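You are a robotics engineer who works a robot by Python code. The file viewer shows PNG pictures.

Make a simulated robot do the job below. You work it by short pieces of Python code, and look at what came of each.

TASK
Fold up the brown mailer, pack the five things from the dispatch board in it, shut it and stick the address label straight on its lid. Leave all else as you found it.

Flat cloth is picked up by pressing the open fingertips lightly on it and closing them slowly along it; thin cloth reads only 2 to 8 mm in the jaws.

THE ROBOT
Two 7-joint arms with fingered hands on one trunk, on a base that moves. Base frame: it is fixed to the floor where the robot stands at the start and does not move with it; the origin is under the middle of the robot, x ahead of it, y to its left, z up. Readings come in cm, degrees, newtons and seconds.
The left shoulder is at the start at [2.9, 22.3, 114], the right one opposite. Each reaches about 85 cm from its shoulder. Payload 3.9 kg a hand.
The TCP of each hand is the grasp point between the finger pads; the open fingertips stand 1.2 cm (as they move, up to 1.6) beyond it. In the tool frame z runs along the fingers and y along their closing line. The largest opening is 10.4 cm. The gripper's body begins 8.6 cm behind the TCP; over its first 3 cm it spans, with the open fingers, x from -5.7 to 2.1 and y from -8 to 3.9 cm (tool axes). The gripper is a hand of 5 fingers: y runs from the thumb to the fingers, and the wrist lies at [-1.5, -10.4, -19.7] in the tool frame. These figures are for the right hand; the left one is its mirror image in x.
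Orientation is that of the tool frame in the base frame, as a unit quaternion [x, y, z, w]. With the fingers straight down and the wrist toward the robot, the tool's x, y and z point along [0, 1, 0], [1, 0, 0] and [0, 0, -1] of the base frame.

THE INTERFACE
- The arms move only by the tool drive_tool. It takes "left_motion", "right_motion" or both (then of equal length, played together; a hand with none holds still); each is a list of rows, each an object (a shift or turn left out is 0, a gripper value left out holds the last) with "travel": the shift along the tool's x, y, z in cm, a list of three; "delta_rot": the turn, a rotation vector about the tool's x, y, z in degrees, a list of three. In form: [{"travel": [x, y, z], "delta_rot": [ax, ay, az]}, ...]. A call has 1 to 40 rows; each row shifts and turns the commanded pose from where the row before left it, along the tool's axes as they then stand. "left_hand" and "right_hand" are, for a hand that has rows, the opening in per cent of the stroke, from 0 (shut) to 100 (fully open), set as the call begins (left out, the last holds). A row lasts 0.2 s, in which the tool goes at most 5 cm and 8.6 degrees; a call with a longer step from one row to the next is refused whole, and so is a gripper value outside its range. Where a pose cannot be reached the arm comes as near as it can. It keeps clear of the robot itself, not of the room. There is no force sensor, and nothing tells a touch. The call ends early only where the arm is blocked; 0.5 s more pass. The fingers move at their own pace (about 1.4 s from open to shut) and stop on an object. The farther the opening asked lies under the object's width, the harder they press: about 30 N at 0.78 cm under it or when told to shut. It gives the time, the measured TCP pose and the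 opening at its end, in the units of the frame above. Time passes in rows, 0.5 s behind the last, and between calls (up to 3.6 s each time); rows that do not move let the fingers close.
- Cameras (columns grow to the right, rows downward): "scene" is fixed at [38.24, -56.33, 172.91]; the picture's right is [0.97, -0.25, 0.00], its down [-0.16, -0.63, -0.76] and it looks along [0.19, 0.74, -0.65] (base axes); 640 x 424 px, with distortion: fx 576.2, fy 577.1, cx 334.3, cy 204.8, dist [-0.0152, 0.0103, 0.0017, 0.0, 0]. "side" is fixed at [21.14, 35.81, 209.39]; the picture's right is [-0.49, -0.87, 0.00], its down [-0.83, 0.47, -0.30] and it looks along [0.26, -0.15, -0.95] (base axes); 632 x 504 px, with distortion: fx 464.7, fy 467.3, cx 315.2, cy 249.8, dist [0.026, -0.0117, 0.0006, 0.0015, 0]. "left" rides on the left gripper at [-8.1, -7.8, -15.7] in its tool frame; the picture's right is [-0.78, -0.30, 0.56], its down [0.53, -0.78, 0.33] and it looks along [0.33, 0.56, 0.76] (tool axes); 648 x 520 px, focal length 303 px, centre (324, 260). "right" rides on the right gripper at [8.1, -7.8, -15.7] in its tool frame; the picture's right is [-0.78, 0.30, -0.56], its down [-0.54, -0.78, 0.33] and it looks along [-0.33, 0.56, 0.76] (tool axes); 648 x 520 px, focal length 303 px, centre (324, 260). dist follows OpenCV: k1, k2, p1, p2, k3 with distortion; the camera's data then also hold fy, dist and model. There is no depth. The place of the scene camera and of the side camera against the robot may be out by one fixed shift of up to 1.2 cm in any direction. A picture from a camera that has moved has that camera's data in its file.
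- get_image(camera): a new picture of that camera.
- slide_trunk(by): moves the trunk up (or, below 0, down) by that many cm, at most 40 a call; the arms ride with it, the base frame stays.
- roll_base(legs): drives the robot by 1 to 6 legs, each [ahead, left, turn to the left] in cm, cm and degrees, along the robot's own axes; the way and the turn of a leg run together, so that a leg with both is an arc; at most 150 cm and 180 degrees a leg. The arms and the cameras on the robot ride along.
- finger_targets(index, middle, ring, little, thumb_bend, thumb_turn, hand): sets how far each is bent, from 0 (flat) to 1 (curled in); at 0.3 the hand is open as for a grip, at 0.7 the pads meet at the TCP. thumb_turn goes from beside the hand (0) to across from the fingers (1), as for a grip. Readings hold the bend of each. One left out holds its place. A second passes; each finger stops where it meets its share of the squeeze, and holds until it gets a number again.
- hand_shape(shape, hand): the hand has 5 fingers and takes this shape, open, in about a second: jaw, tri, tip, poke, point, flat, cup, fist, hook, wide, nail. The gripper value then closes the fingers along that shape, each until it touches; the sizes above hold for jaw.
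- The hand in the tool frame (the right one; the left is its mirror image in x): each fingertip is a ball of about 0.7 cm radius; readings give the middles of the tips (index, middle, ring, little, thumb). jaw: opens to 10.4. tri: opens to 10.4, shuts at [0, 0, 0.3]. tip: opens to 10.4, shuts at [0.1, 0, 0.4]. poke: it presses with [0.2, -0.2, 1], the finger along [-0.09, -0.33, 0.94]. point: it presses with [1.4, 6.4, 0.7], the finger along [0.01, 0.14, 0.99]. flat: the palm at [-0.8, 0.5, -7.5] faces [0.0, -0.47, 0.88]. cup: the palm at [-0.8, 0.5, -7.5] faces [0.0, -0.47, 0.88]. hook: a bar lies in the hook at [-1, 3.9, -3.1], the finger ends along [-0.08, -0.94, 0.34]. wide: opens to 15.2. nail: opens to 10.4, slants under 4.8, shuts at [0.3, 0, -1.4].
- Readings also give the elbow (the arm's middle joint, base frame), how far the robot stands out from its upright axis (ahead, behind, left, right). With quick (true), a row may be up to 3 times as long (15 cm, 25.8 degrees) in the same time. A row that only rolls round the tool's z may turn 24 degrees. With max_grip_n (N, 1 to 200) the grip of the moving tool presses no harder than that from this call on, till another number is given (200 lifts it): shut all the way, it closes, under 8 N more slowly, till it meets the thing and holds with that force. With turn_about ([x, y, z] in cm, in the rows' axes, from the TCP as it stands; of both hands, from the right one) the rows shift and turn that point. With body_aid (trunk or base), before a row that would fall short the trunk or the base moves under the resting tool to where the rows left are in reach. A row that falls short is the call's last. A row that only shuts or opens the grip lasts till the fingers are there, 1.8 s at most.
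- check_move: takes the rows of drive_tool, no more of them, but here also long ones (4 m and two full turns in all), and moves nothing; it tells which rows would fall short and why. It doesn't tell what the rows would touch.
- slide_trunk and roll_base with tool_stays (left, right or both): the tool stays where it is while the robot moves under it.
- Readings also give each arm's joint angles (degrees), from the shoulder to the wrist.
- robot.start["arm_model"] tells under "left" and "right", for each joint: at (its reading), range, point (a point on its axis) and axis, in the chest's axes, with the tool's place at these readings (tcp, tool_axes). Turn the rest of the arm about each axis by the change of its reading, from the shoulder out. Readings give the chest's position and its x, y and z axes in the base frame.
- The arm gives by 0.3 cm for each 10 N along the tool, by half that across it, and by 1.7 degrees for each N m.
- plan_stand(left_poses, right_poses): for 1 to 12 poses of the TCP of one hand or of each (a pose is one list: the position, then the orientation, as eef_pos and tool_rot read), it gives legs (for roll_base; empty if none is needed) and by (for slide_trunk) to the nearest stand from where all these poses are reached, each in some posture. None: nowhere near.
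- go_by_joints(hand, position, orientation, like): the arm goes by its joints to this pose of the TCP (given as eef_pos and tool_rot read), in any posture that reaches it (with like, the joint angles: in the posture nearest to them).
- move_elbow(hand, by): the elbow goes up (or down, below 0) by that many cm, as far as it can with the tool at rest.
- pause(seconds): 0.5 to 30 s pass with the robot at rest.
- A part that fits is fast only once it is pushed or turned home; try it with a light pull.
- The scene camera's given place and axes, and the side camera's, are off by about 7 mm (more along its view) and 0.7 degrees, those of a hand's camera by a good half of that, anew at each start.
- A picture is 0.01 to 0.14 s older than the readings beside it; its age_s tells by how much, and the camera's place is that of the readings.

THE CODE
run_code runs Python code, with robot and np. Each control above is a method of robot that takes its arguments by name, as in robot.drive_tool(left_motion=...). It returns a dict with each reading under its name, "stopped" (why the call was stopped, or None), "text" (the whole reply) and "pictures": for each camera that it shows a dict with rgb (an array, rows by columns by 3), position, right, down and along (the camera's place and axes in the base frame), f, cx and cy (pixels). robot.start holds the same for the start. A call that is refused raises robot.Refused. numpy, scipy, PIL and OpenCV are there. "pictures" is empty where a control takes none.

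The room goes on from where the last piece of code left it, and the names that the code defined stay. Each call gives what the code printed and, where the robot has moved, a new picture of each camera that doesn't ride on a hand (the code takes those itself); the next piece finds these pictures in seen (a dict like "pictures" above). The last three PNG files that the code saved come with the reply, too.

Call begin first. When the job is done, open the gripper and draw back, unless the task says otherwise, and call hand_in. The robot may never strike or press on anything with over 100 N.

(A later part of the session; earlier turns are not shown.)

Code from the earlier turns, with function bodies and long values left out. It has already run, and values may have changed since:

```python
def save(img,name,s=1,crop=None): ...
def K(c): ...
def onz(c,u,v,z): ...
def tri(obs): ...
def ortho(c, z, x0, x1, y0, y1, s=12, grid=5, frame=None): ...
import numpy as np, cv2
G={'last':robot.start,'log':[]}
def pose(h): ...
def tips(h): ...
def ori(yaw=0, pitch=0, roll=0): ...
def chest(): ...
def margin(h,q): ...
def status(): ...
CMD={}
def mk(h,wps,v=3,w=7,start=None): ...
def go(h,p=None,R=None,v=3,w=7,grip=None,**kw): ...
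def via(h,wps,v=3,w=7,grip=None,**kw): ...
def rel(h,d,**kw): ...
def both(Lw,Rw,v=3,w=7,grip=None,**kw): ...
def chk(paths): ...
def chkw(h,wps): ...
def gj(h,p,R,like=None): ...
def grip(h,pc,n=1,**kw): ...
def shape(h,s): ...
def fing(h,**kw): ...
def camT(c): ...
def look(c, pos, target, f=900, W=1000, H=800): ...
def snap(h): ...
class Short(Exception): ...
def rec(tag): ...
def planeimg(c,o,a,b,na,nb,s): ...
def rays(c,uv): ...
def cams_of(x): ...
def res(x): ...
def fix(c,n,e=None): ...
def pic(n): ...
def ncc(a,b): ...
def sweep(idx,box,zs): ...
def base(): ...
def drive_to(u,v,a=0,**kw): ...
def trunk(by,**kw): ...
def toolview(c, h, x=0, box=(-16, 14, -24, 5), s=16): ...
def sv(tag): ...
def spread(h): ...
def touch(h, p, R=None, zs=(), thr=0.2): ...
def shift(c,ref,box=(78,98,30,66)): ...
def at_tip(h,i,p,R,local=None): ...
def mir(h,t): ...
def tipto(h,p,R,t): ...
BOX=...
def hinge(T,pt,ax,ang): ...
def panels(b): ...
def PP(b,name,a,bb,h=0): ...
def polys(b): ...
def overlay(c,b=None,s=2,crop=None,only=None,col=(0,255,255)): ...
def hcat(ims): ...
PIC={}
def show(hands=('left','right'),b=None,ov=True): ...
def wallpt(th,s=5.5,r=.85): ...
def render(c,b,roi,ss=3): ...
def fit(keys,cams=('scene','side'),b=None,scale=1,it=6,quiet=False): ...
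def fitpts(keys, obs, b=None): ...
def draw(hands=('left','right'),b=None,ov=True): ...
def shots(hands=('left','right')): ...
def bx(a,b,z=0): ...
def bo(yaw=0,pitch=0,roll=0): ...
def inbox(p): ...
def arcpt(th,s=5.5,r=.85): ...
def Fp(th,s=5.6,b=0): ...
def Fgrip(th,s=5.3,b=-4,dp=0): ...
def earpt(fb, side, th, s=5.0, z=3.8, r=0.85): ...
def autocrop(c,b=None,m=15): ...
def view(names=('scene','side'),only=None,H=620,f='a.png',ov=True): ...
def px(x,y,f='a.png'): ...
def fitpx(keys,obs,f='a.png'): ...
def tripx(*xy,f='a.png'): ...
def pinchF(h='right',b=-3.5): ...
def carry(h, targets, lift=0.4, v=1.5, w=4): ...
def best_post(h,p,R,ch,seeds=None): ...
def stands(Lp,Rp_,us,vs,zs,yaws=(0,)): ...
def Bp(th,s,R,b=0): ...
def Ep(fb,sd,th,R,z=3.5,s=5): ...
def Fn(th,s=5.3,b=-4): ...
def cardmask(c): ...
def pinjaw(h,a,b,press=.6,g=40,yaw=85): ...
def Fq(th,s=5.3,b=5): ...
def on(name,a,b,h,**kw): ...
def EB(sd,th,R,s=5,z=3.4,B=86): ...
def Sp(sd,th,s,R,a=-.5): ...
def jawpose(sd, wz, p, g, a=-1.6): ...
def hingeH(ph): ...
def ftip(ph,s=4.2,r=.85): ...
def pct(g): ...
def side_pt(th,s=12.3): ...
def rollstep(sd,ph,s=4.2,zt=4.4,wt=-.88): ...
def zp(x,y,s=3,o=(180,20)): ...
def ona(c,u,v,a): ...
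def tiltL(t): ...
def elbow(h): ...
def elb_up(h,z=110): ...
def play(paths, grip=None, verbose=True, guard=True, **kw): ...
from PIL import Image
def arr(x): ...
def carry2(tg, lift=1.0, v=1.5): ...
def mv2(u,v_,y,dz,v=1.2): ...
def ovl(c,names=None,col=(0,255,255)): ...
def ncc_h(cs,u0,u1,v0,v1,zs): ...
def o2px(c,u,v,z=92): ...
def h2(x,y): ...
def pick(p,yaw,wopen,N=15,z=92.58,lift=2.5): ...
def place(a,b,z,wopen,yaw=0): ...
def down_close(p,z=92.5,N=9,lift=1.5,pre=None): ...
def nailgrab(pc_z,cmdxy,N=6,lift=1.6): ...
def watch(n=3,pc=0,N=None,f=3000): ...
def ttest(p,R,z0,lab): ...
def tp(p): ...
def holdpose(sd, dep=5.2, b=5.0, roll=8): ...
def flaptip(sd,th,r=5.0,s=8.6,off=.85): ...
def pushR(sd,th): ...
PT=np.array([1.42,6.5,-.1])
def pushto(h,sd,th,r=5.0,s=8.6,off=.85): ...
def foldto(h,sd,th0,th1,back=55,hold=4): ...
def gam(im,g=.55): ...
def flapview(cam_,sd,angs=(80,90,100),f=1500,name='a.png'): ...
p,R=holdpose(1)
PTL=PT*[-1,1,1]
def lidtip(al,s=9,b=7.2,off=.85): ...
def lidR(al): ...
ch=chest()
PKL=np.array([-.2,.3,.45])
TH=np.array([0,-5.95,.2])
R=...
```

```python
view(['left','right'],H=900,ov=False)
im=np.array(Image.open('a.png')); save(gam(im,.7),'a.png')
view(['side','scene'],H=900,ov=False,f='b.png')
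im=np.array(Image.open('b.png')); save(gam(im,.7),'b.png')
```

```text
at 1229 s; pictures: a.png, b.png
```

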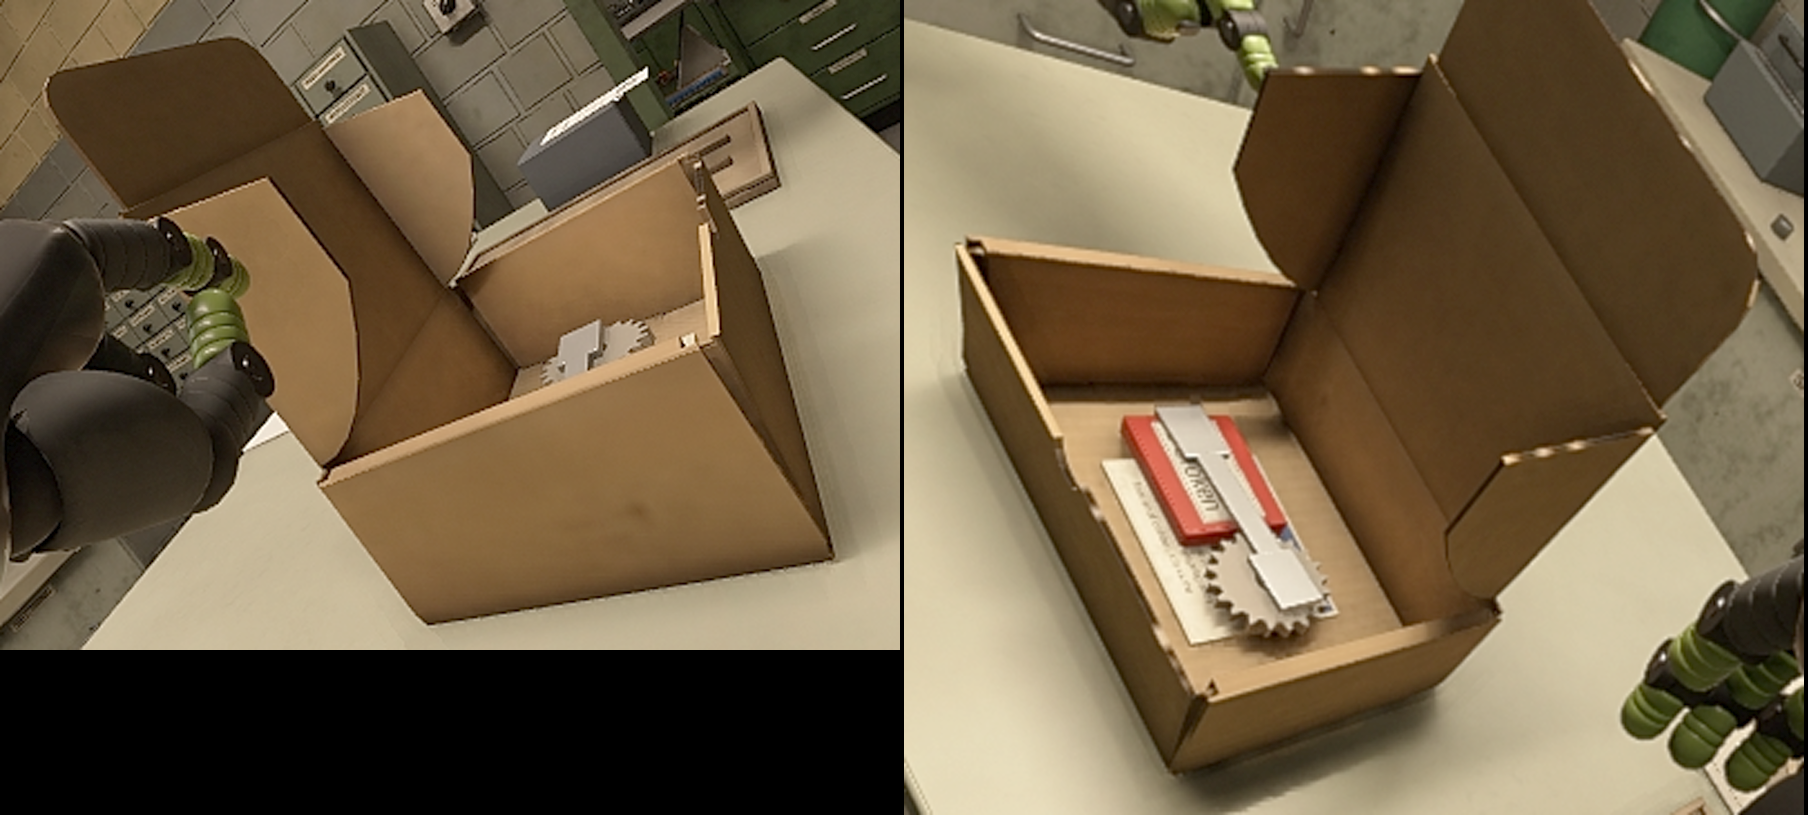

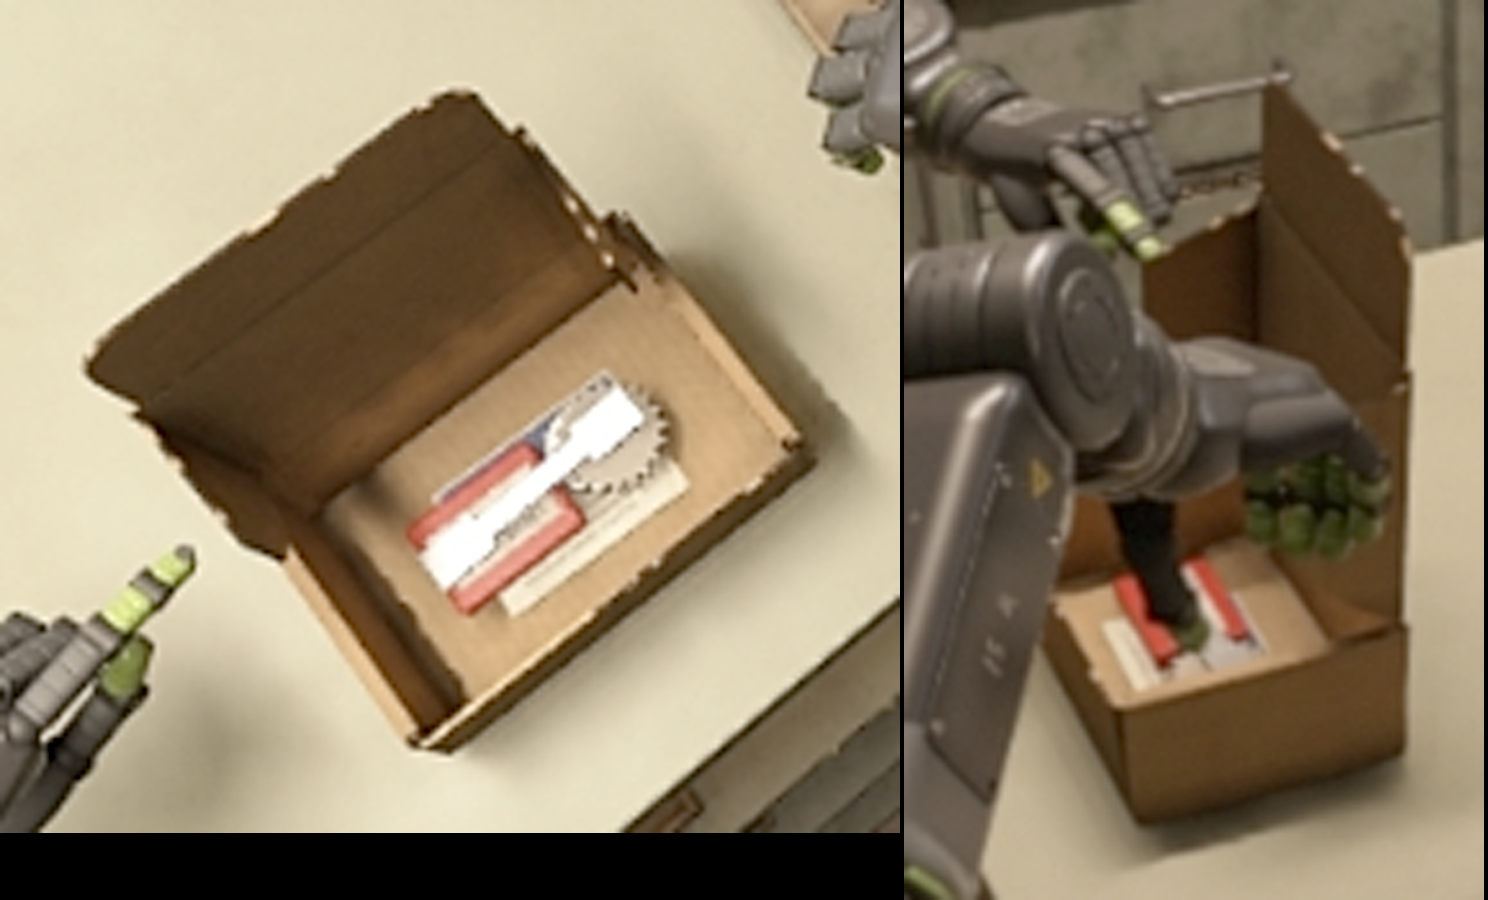

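```python
def T3(nm,*o):
    ob=[]
    for x,y,f in o:
        n,u,v=px(x,y,f); ob.append((PIC[n],u,v))
    p,e=tri(ob); print(nm,p.round(2),inbox(p).round(2),e); return p
a_,b_='a.png','b.png'
T3('FTL',(714,337,a_),(962,247,a_));T3('FTR',(700,163,a_),(1200,697,a_),(800,445,b_))
T3('notch',(705,227,a_),(1058,437,a_))
T3('HL',(325,468,a_),(1313,292,a_));T3('HR',(452,286,a_),(1497,600,a_))
T3('CR',(322,124,a_),(1660,420,a_),(520,130,b_));T3('CL',(123,214,a_),(1432,60,a_),(135,415,b_))
T3('BFL',(832,557,a_),(968,375,a_),(450,753,b_))
T3('dRtip',(420,90,a_),(1505,462,a_));T3('dLtip',(269,179,a_),(1268,72,a_))
for nm,(x,y) in dict(BFL=(832,557),BBL=(428,624),BFR=(1173,770),BBR=(1435,688)).items():
    n,u,v=px(x,y); p=onz(PIC[n],u,v,90.45); print(nm,p.round(2),inbox(p).round(2))
```

```text
FTL [52.92 52.78 97.72] [-6.58 10.81  7.17] [0.01, 0.01]
FTR [52.8  31.75 97.27] [ -7.08 -10.23   6.72] [0.09, 0.11, 0.04]
notch [52.73 43.44 97.69] [-6.93  1.47  7.14] [0.03, 0.03]
HL [67.53 51.99 97.97] [8.02 9.75 7.42] [0.03, 0.03]
HR [67.25 32.11 97.91] [  7.38 -10.12   7.36] [0.17, 0.17]
CR [ 68.06  32.53 110.98] [ 8.2  -9.71 20.43] [0.21, 0.19, 0.11]
CL [ 68.3   51.83 111.22] [ 8.78  9.57 20.67] [0.02, 0.12, 0.13]
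BFL [53.41 53.25 90.36] [-6.09 11.26 -0.19] [0.15, 0.25, 0.29]
dRtip [ 61.72  32.96 108.66] [ 1.86 -9.17 18.11] [0.08, 0.08]
dLtip [ 61.88  51.84 108.59] [ 2.36  9.7  18.04] [0.0, 0.0]
BFL [53.38 53.13 90.45] [-6.11 11.14 -0.1 ]
BBL [67.19 53.02 90.45] [ 7.69 10.79 -0.1 ]
BFR [53.16 31.54 90.45] [ -6.72 -10.44  -0.1 ]
BBR [66.8  31.09 90.45] [  6.91 -11.14  -0.1 ]
at 1229 s; pictures: none, as the robot has not moved
```

```python
BOX.update(u=60.13,v=42.2,yaw=-.9,B=87,F=87,lid=-.5,dL=90,dR=95,tuck=1)
Rb=bo(-95,20); Lp_=[(bx(8.1,7,4.5)-Rb@PKL,Rb)]
R=lidR(105); Lp_.append((lidtip(105)-R@PTL,R))
for yaw in (15,30):
    R=bo(yaw,25); Rp2=[(bx(a,3.5,z)-R@TH,R) for a,z in((-7,19.5),(-11,8.3),(-9.3,5))]
    print(yaw,stands(Lp_,Rp2,(9,11,13),(38,44,50),(116,120))[:5])
```

```text
15 [(0.0, 15, 13, 38, 116, 0), (0.0, 15, 13, 38, 120, 0), (0.0, 14, 13, 44, 120, 0), (0.0, 13, 13, 44, 116, 0), (0.0, 9, 11, 50, 116, 0)]
30 [(0.0, 19, 13, 38, 116, 0), (0.0, 15, 13, 38, 120, 0), (0.0, 13, 13, 44, 120, 0), (0.0, 12, 13, 44, 116, 0), (0.0, 10, 11, 50, 116, 0)]
at 1229 s; pictures: none, as the robot has not moved
```

```python
for yaw in (25,):
    R=bo(yaw,25); Rp2=[(bx(a,3.5,z)-R@TH,R) for a,z in((-7,19.5),(-11,8.3),(-9.3,5))]
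    print(yaw,stands(Lp_,Rp2,(8,11,13),(38,44,50),(118,),(-10,-20))[:8])
```

```text
25 [(0.0, 30, 8, 50, 118, -20), (0.0, 28, 11, 44, 118, -20), (0.0, 27, 13, 38, 118, -10), (0.0, 26, 8, 44, 118, -20), (0.0, 25, 13, 44, 118, -20), (0.0, 24, 11, 50, 118, -20), (0.0, 23, 8, 50, 118, -10), (0.0, 23, 11, 38, 118, -10)]
at 1229 s; pictures: none, as the robot has not moved
```

```python
def lidto(al,s=9): R=lidR(al); return lidtip(al,s)-R@PTL,R
go('right',(52,17,106),ori(50,25,0),v=2.5)
R=lidR(100)
via('left',[(bx(4.5,16,16)-CMD['left'][1]@PTL,None),(bx(10.5,15,16)-R@PTL,R),lidto(103)],v=1.5,w=5)
print(inbox(tips('left')[0]),inbox(tips('left')[4]),elbow('left'))
via('left',[lidto(al) for al in (95,85,75,65,55)],v=.5,w=4)
BOX['lid']=180-87-55
shots(); view(['scene','side','left','right']); print(inbox(tips('left')[0]),elbow('left'))
```

```text
right at [ 51.95  16.79 106.27] err [-0.05 -0.21  0.27] rot 0.4 w 4.67 marg 13
left at [ 72.13  53.9  102.1 ] err [0.12 0.05 0.09] rot 0.3 w 0.0 marg 31
[10.25  7.41 15.84] [10.01 11.54 15.6 ] [ 44.48  78.23 107.65]
left at [ 64.36  54.53 101.82] err [0.12 0.08 0.13] rot 0.3 w 0.0 marg 33
[ 2.94  7.32 15.22] [ 37.23  86.48 105.72]
at 1241 s; pictures: scene, side, a.png
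```

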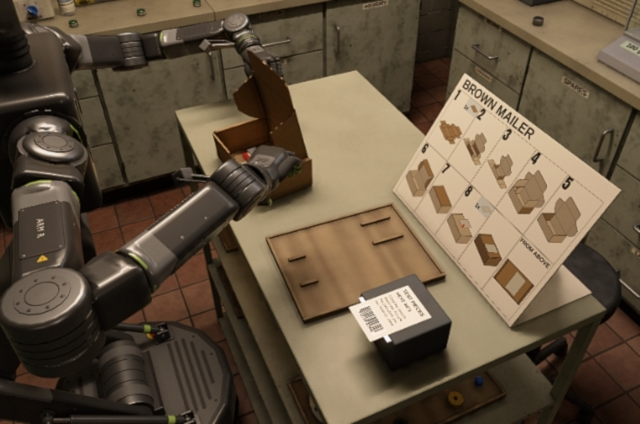

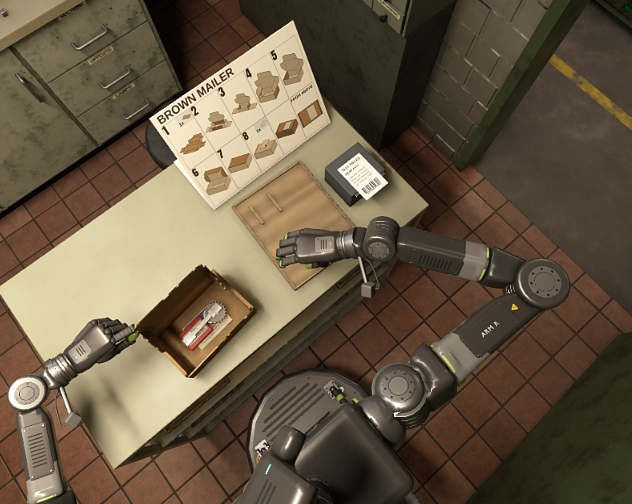

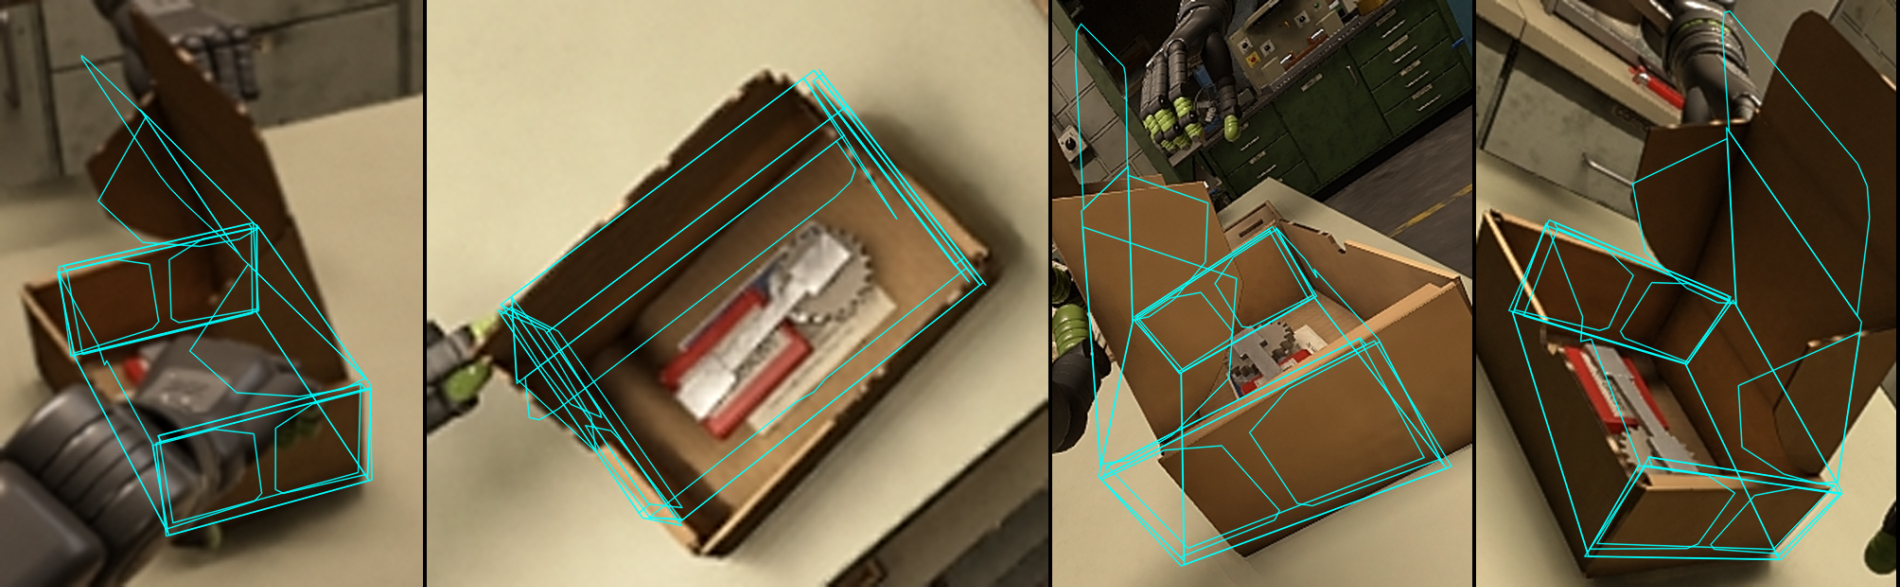

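```python
BOX.update(u=58,v=41.5,yaw=7,lid=15)
fit(['u','v','yaw','lid','pitch'],cams=('scene','side','right'))
view(['scene','side','left','right'])
view(['left','right'],H=900,ov=False,f='b.png'); save(gam(np.array(Image.open('b.png')),.7),'b.png')
```

```text
fit {'u': 57.66, 'v': 41.75, 'yaw': 7.56, 'lid': 15.0, 'pitch': -0.09} 18838
at 1241 s; pictures: a.png, b.png
```

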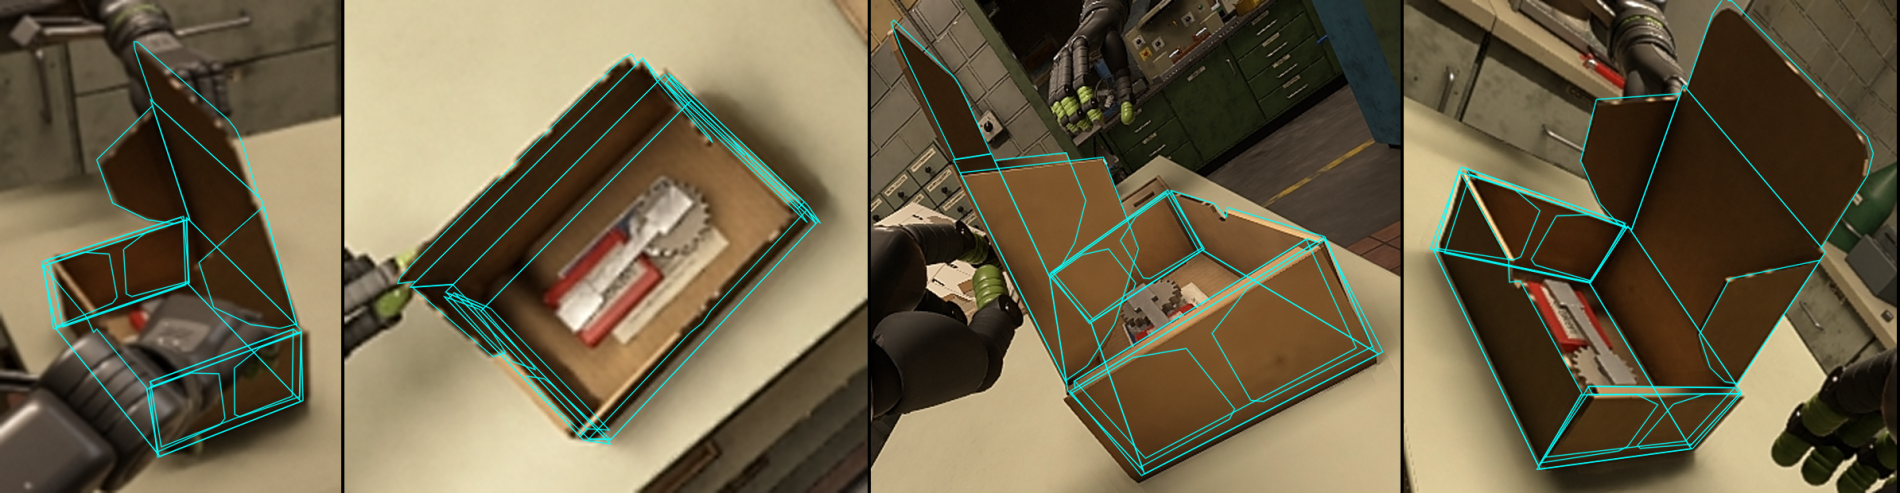

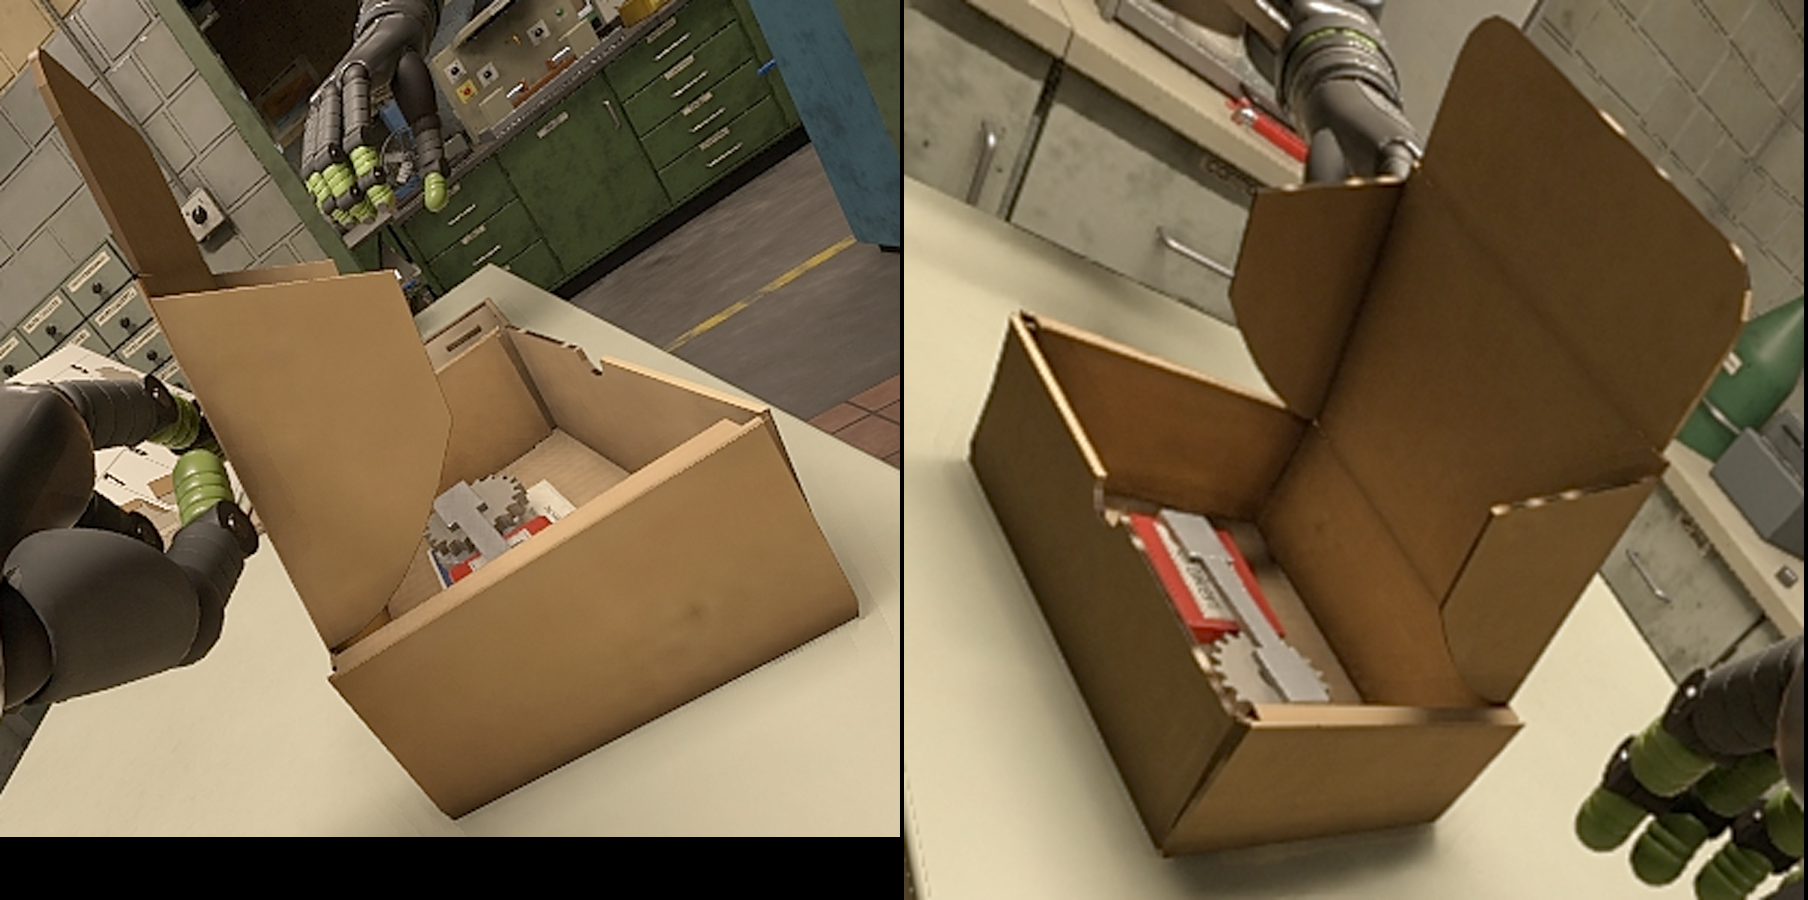

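```python
BOX.update(pitch=0,v=41.95,u=57.7)
PKR=np.array([.2,.3,.45])
Rb=bo(-95,20); Lp_=[(bx(8.1,7,4.5)-Rb@PKL,Rb),lidto(85)]
R=bo(20,25); Rp2=[(bx(a,3.5,z)-R@TH,R) for a,z in((-7,19.5),(-11,8.3),(-9.3,5))]
R=bo(20,25); Rp2.append((bx(-8.1,6,5)-R@PKR,R))
print(stands(Lp_,Rp2,(3,6,9),(36,42,48),(119,),(0,-12))[:8])
```

```text
[(0.0, 32, 3, 42, 119, -12), (0.0, 27, 3, 48, 119, -12), (0.0, 26, 6, 36, 119, 0), (0.0, 26, 6, 42, 119, -12), (0.0, 25, 6, 36, 119, -12), (0.0, 25, 9, 36, 119, -12), (0.0, 24, 3, 36, 119, -12), (0.0, 23, 3, 42, 119, 0)]
at 1241 s; pictures: none, as the robot has not moved
```

```python
via('left',[lidto(88),lidto(100)],v=.7,w=4)
rel('left',(-1,7,1),v=1.5)
drive_to(4.5,42,-12,tool_stays='both')
shape('right','poke')
shots(); BOX['lid']=6; fit(['u','v','yaw','lid'],cams=('scene','side','right')); view(['scene','side','left','right']); status()
```

```text
left at [ 67.54  55.1  102.27] err [ 0.25 -0.06  0.12] rot 0.3 w 9.62 marg 31
left at [ 66.63  62.17 103.38] err [0.35 0.01 0.23] rot 0.1 w 9.62 marg 27
base [  4.51  41.57 -11.6 ]
fit {'u': 57.45, 'v': 41.83, 'yaw': 8.22, 'lid': 6.25} 19241
left p [ 66.51  62.09 103.27] z [ 0.07 -0.68 -0.73] y [ 0.07 -0.73  0.68] w 9.62 q [ 60.4  46.4 -36.2  46.3 133.6 -85.9 -83.7] elb [ 35.73  81.38 109.01]
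right p [ 52.15  16.74 106.32] z [ 0.27  0.32 -0.91] y [0.58 0.7  0.42] w 0.0 q [ 74.4  57.4 -66.7 100.2 110.  -43.4 -31.4] elb [ 14.52 -10.35 114.97]
chest [  2.36  42.13 119.68] robot [ 4.52 41.57] -1.0 trunk [-31.1, 8.0] t 1250.1
at 1250 s; pictures: scene, side, a.png
```

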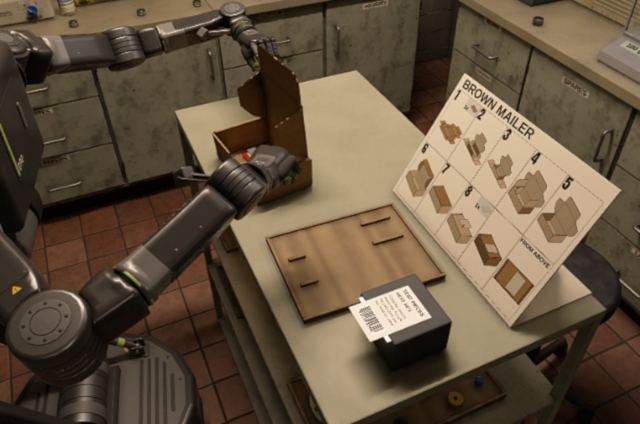

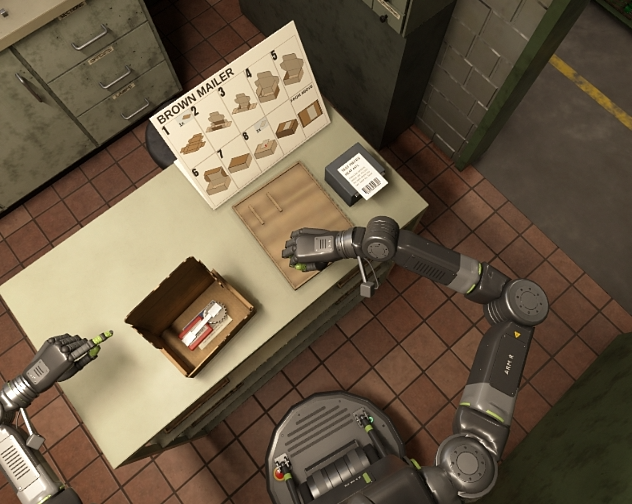

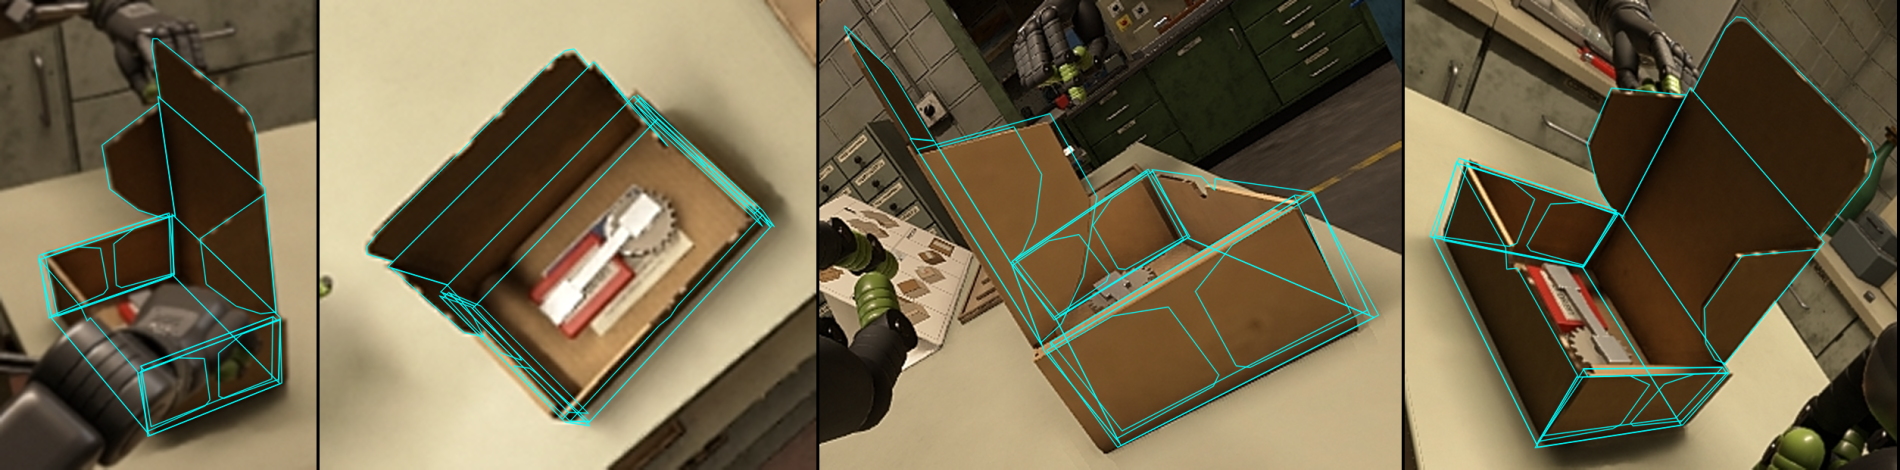

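```python
def rim(cams=('side','left','right'),z=97.8,name='a.png',s=34):
    u0,u1,v0,v1=int(BOX['u'])-11,int(BOX['u'])+12,int(BOX['v'])-13,int(BOX['v'])+14; ims=[]
    for n in cams:
        im=gam(ortho(PIC[n],z,u0,u1,v0,v1,s,0),.75).copy()
        X=np.array([bx(a,b,0) for a,b in((-7.28,-10.5),(-7.28,10.5),(7.27,10.5),(7.27,-10.5))])
        uv=np.c_[(v1-X[:,1])*s,(u1-X[:,0])*s]; cv2.polylines(im,[np.round(uv*16).astype(np.int32)],True,(0,255,255),1,cv2.LINE_AA,4); ims.append(im)
    im=np.hstack(ims); k=min(1,1900/im.shape[1]); save(cv2.resize(im,None,fx=k,fy=k,interpolation=cv2.INTER_AREA),name); return s*k
BOX.update(u=57.8,v=42.0,yaw=6.8)
print(rim(('side','right')), rim(('left','scene'),name='b.png'))
```

```text
34 34
at 1250 s; pictures: a.png, b.png
```

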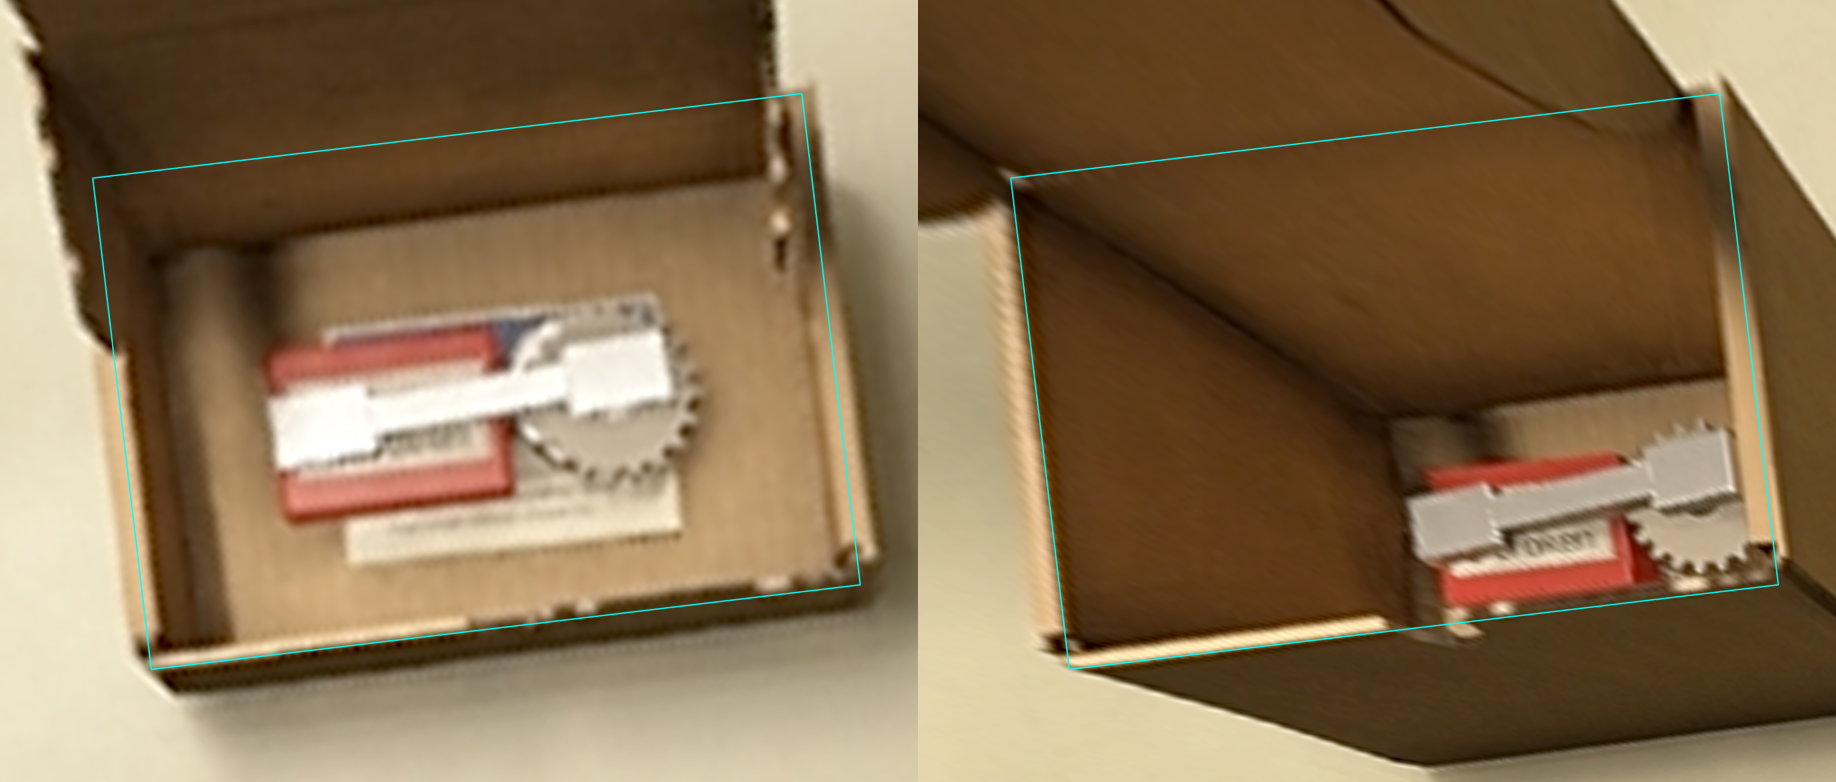

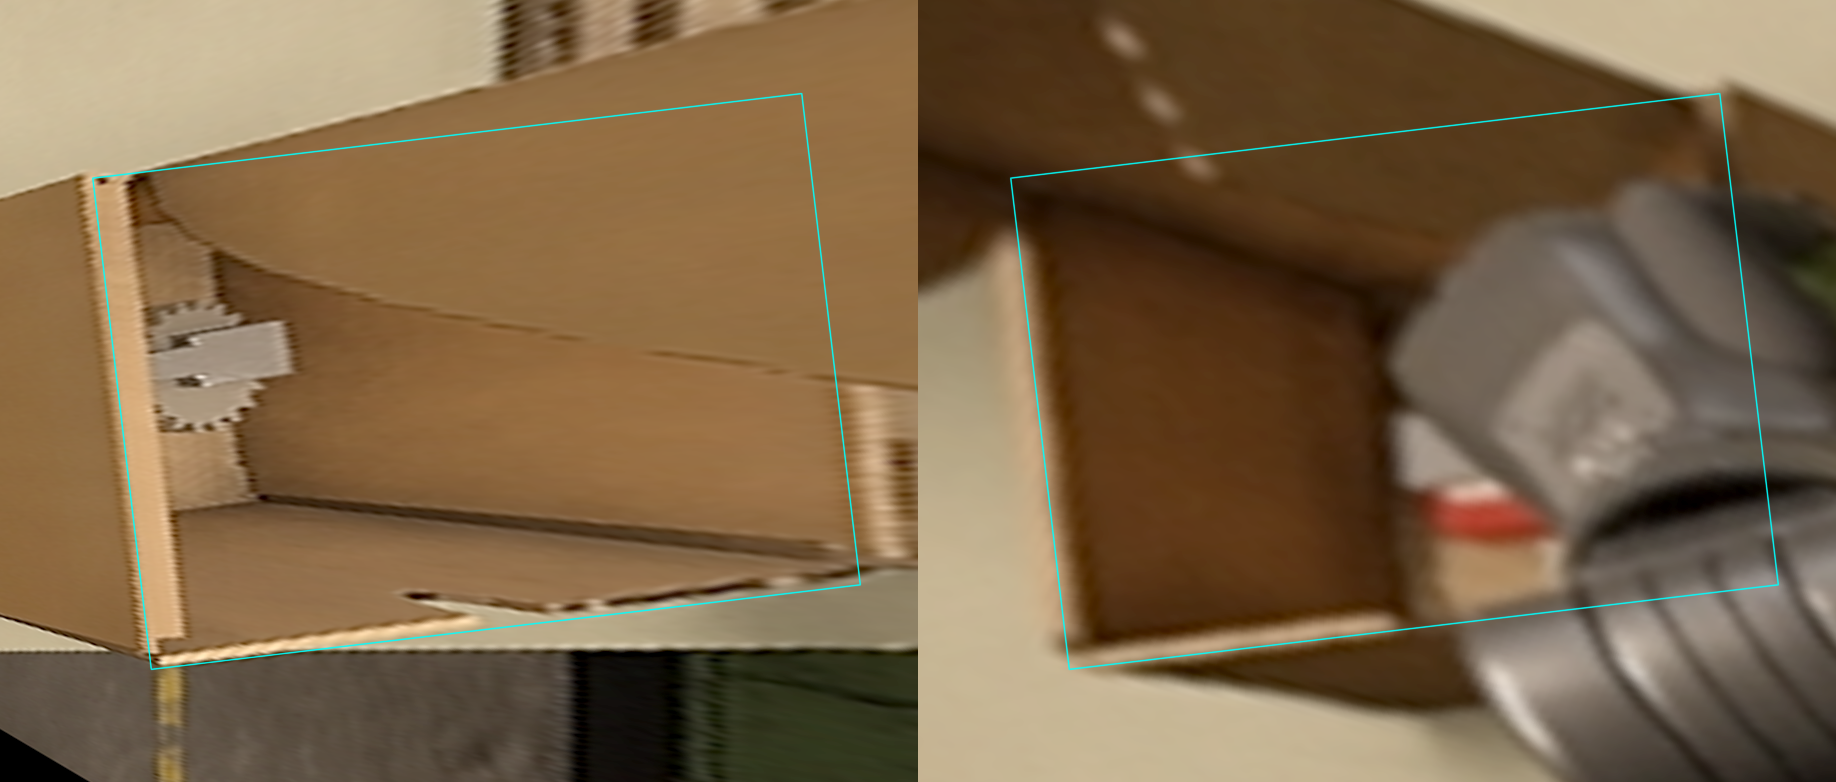

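```python
BOX.update(u=58.05,v=42.0,yaw=7.0,lid=6)
PKR=np.array(G['last']['right_fingertips'][0]); print(PKR)
R=bo(20,25)
via('right',[((45,24,106),R),(bx(-12,6,10)-R@PKR,R),(bx(-10,6,5.3)-R@PKR,R)],v=2.5)
go('right',bx(-8.15,6,5.3)-R@PKR,R,v=.5); print(inbox(tips('right')[0]),elbow('right'))
via('left',[(bx(10,14,16)-lidR(100)@PTL,lidR(100)),lidto(98)],v=1.2,w=5)
via('left',[lidto(al) for al in (88,78,68,60)],v=.5,w=4)
BOX['lid']=180-87-60
shots(); view(['scene','side','left','right']); print(inbox(tips('left')[0]),inbox(tips('right')[0]),elbow('left'))
```

```text
[0.12 0.46 0.46]
right at [46.79 46.19 96.31] err [-0.12 -0.16  0.24] rot 0.3 w 0.0 marg 25
right at [48.63 46.61 96.24] err [-0.11  0.03  0.17] rot 0.2 w 0.0 marg 29
[-8.74  5.89  5.44] [ 28.64   6.81 106.02]
left at [ 67.19  54.96 102.35] err [-0.27 -0.12  0.12] rot 0.2 w 9.62 marg 34
left at [ 60.94  54.63 102.11] err [-0.3  -0.07  0.14] rot 0.3 w 0.0 marg 32
[ 3.15  7.23 15.65] [-8.84  5.92  5.35] [ 30.69  85.3  106.74]
at 1263 s; pictures: scene, side, a.png
```

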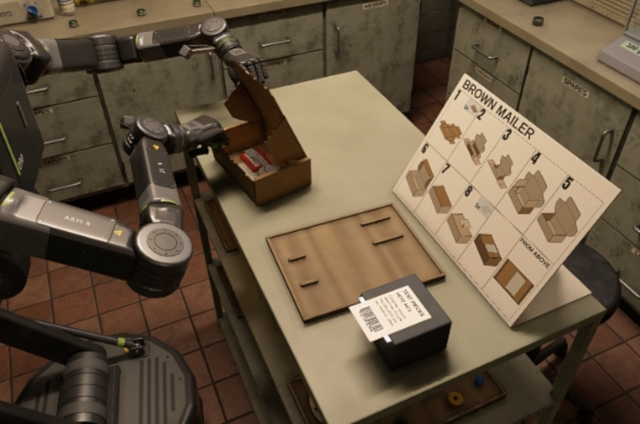

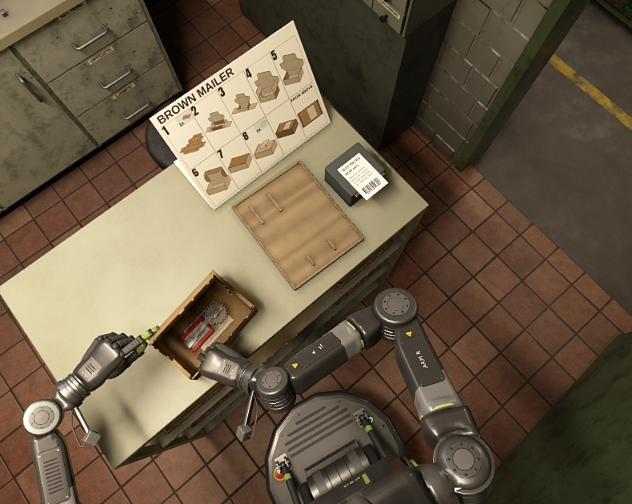

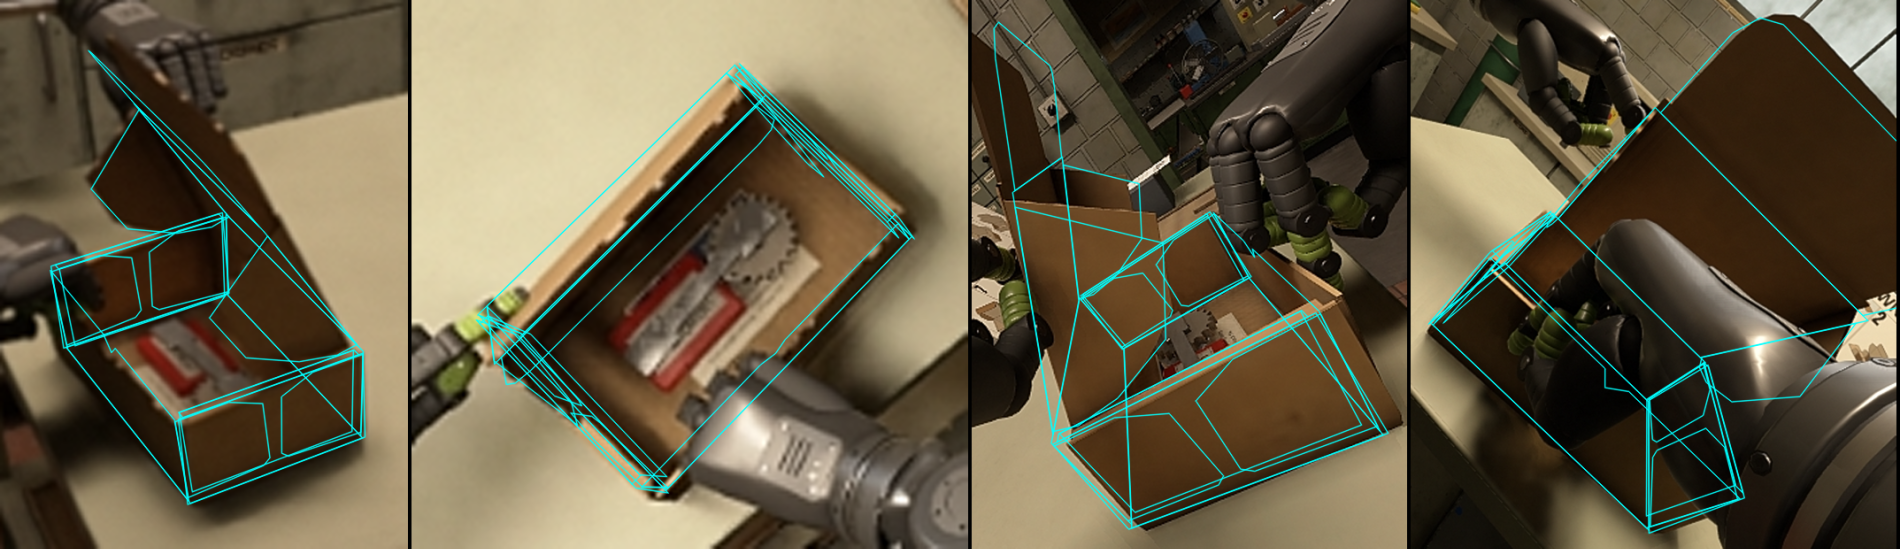

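```python
BOX.update(u=57.5,yaw=8.5,lid=27)
fit(['u','v','yaw','lid'],cams=('scene','side','left'))
view(['scene','side','left'],H=700)
A=[gam(look(PIC['scene'],None,bx(4,-10,9),5000,700,600)['rgb']),gam(look(PIC['left'],None,bx(4,10,8),700,700,600)['rgb'])]
save(np.hstack(A),'b.png')
```

```text
fit {'u': 57.19, 'v': 42.12, 'yaw': 9.72, 'lid': 25.0} 19290
at 1263 s; pictures: a.png, b.png
```

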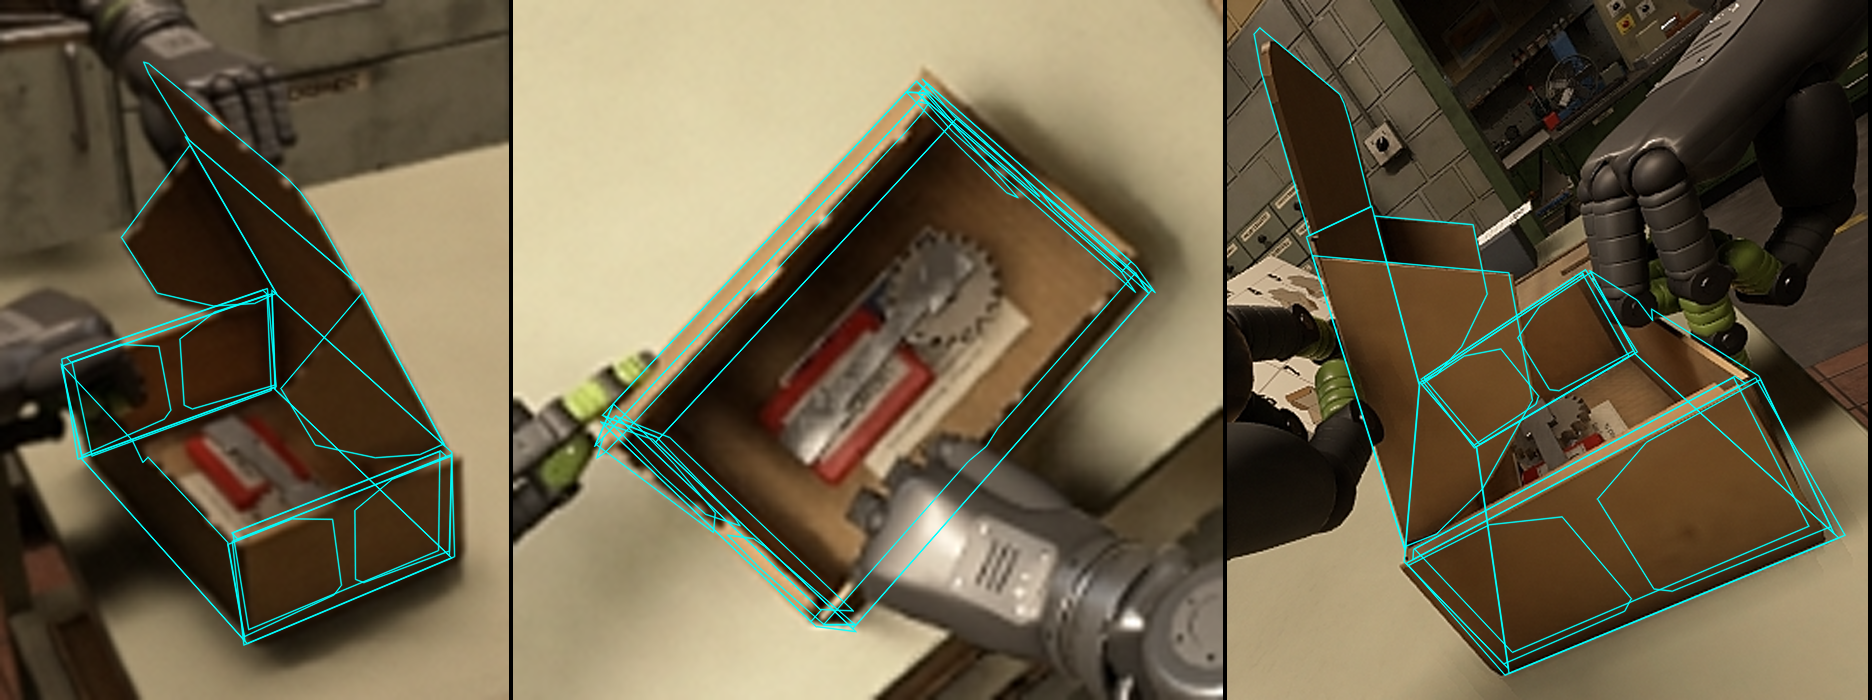

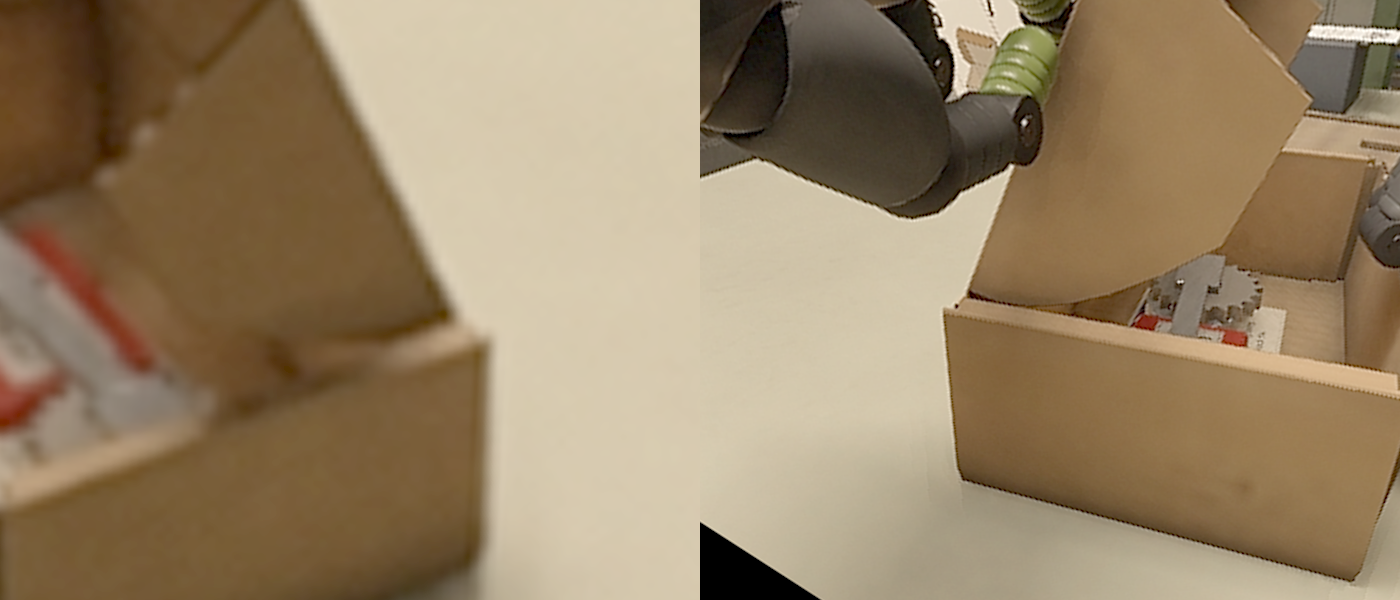

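```python
BOX.update(u=57.5,v=42.0,yaw=9.5)
via('left',[lidto(al) for al in (60,52,45)],v=.4,w=4)
BOX['lid']=93-45
shots(); view(['scene','side','left'],H=700); print(pose('left')[0]-CMD['left'][0])
A=[gam(look(PIC['scene'],None,bx(2,-10,9),5000,700,600)['rgb']),gam(look(PIC['left'],None,bx(2,10,8),700,700,600)['rgb'])]
save(np.hstack(A),'b.png')
```

```text
left at [ 57.72  54.68 100.98] err [-0.1  -0.02  0.02] rot 0.5 w 0.0 marg 35
[-0.1  -0.02  0.02]
at 1266 s; pictures: scene, side, a.png, b.png
```

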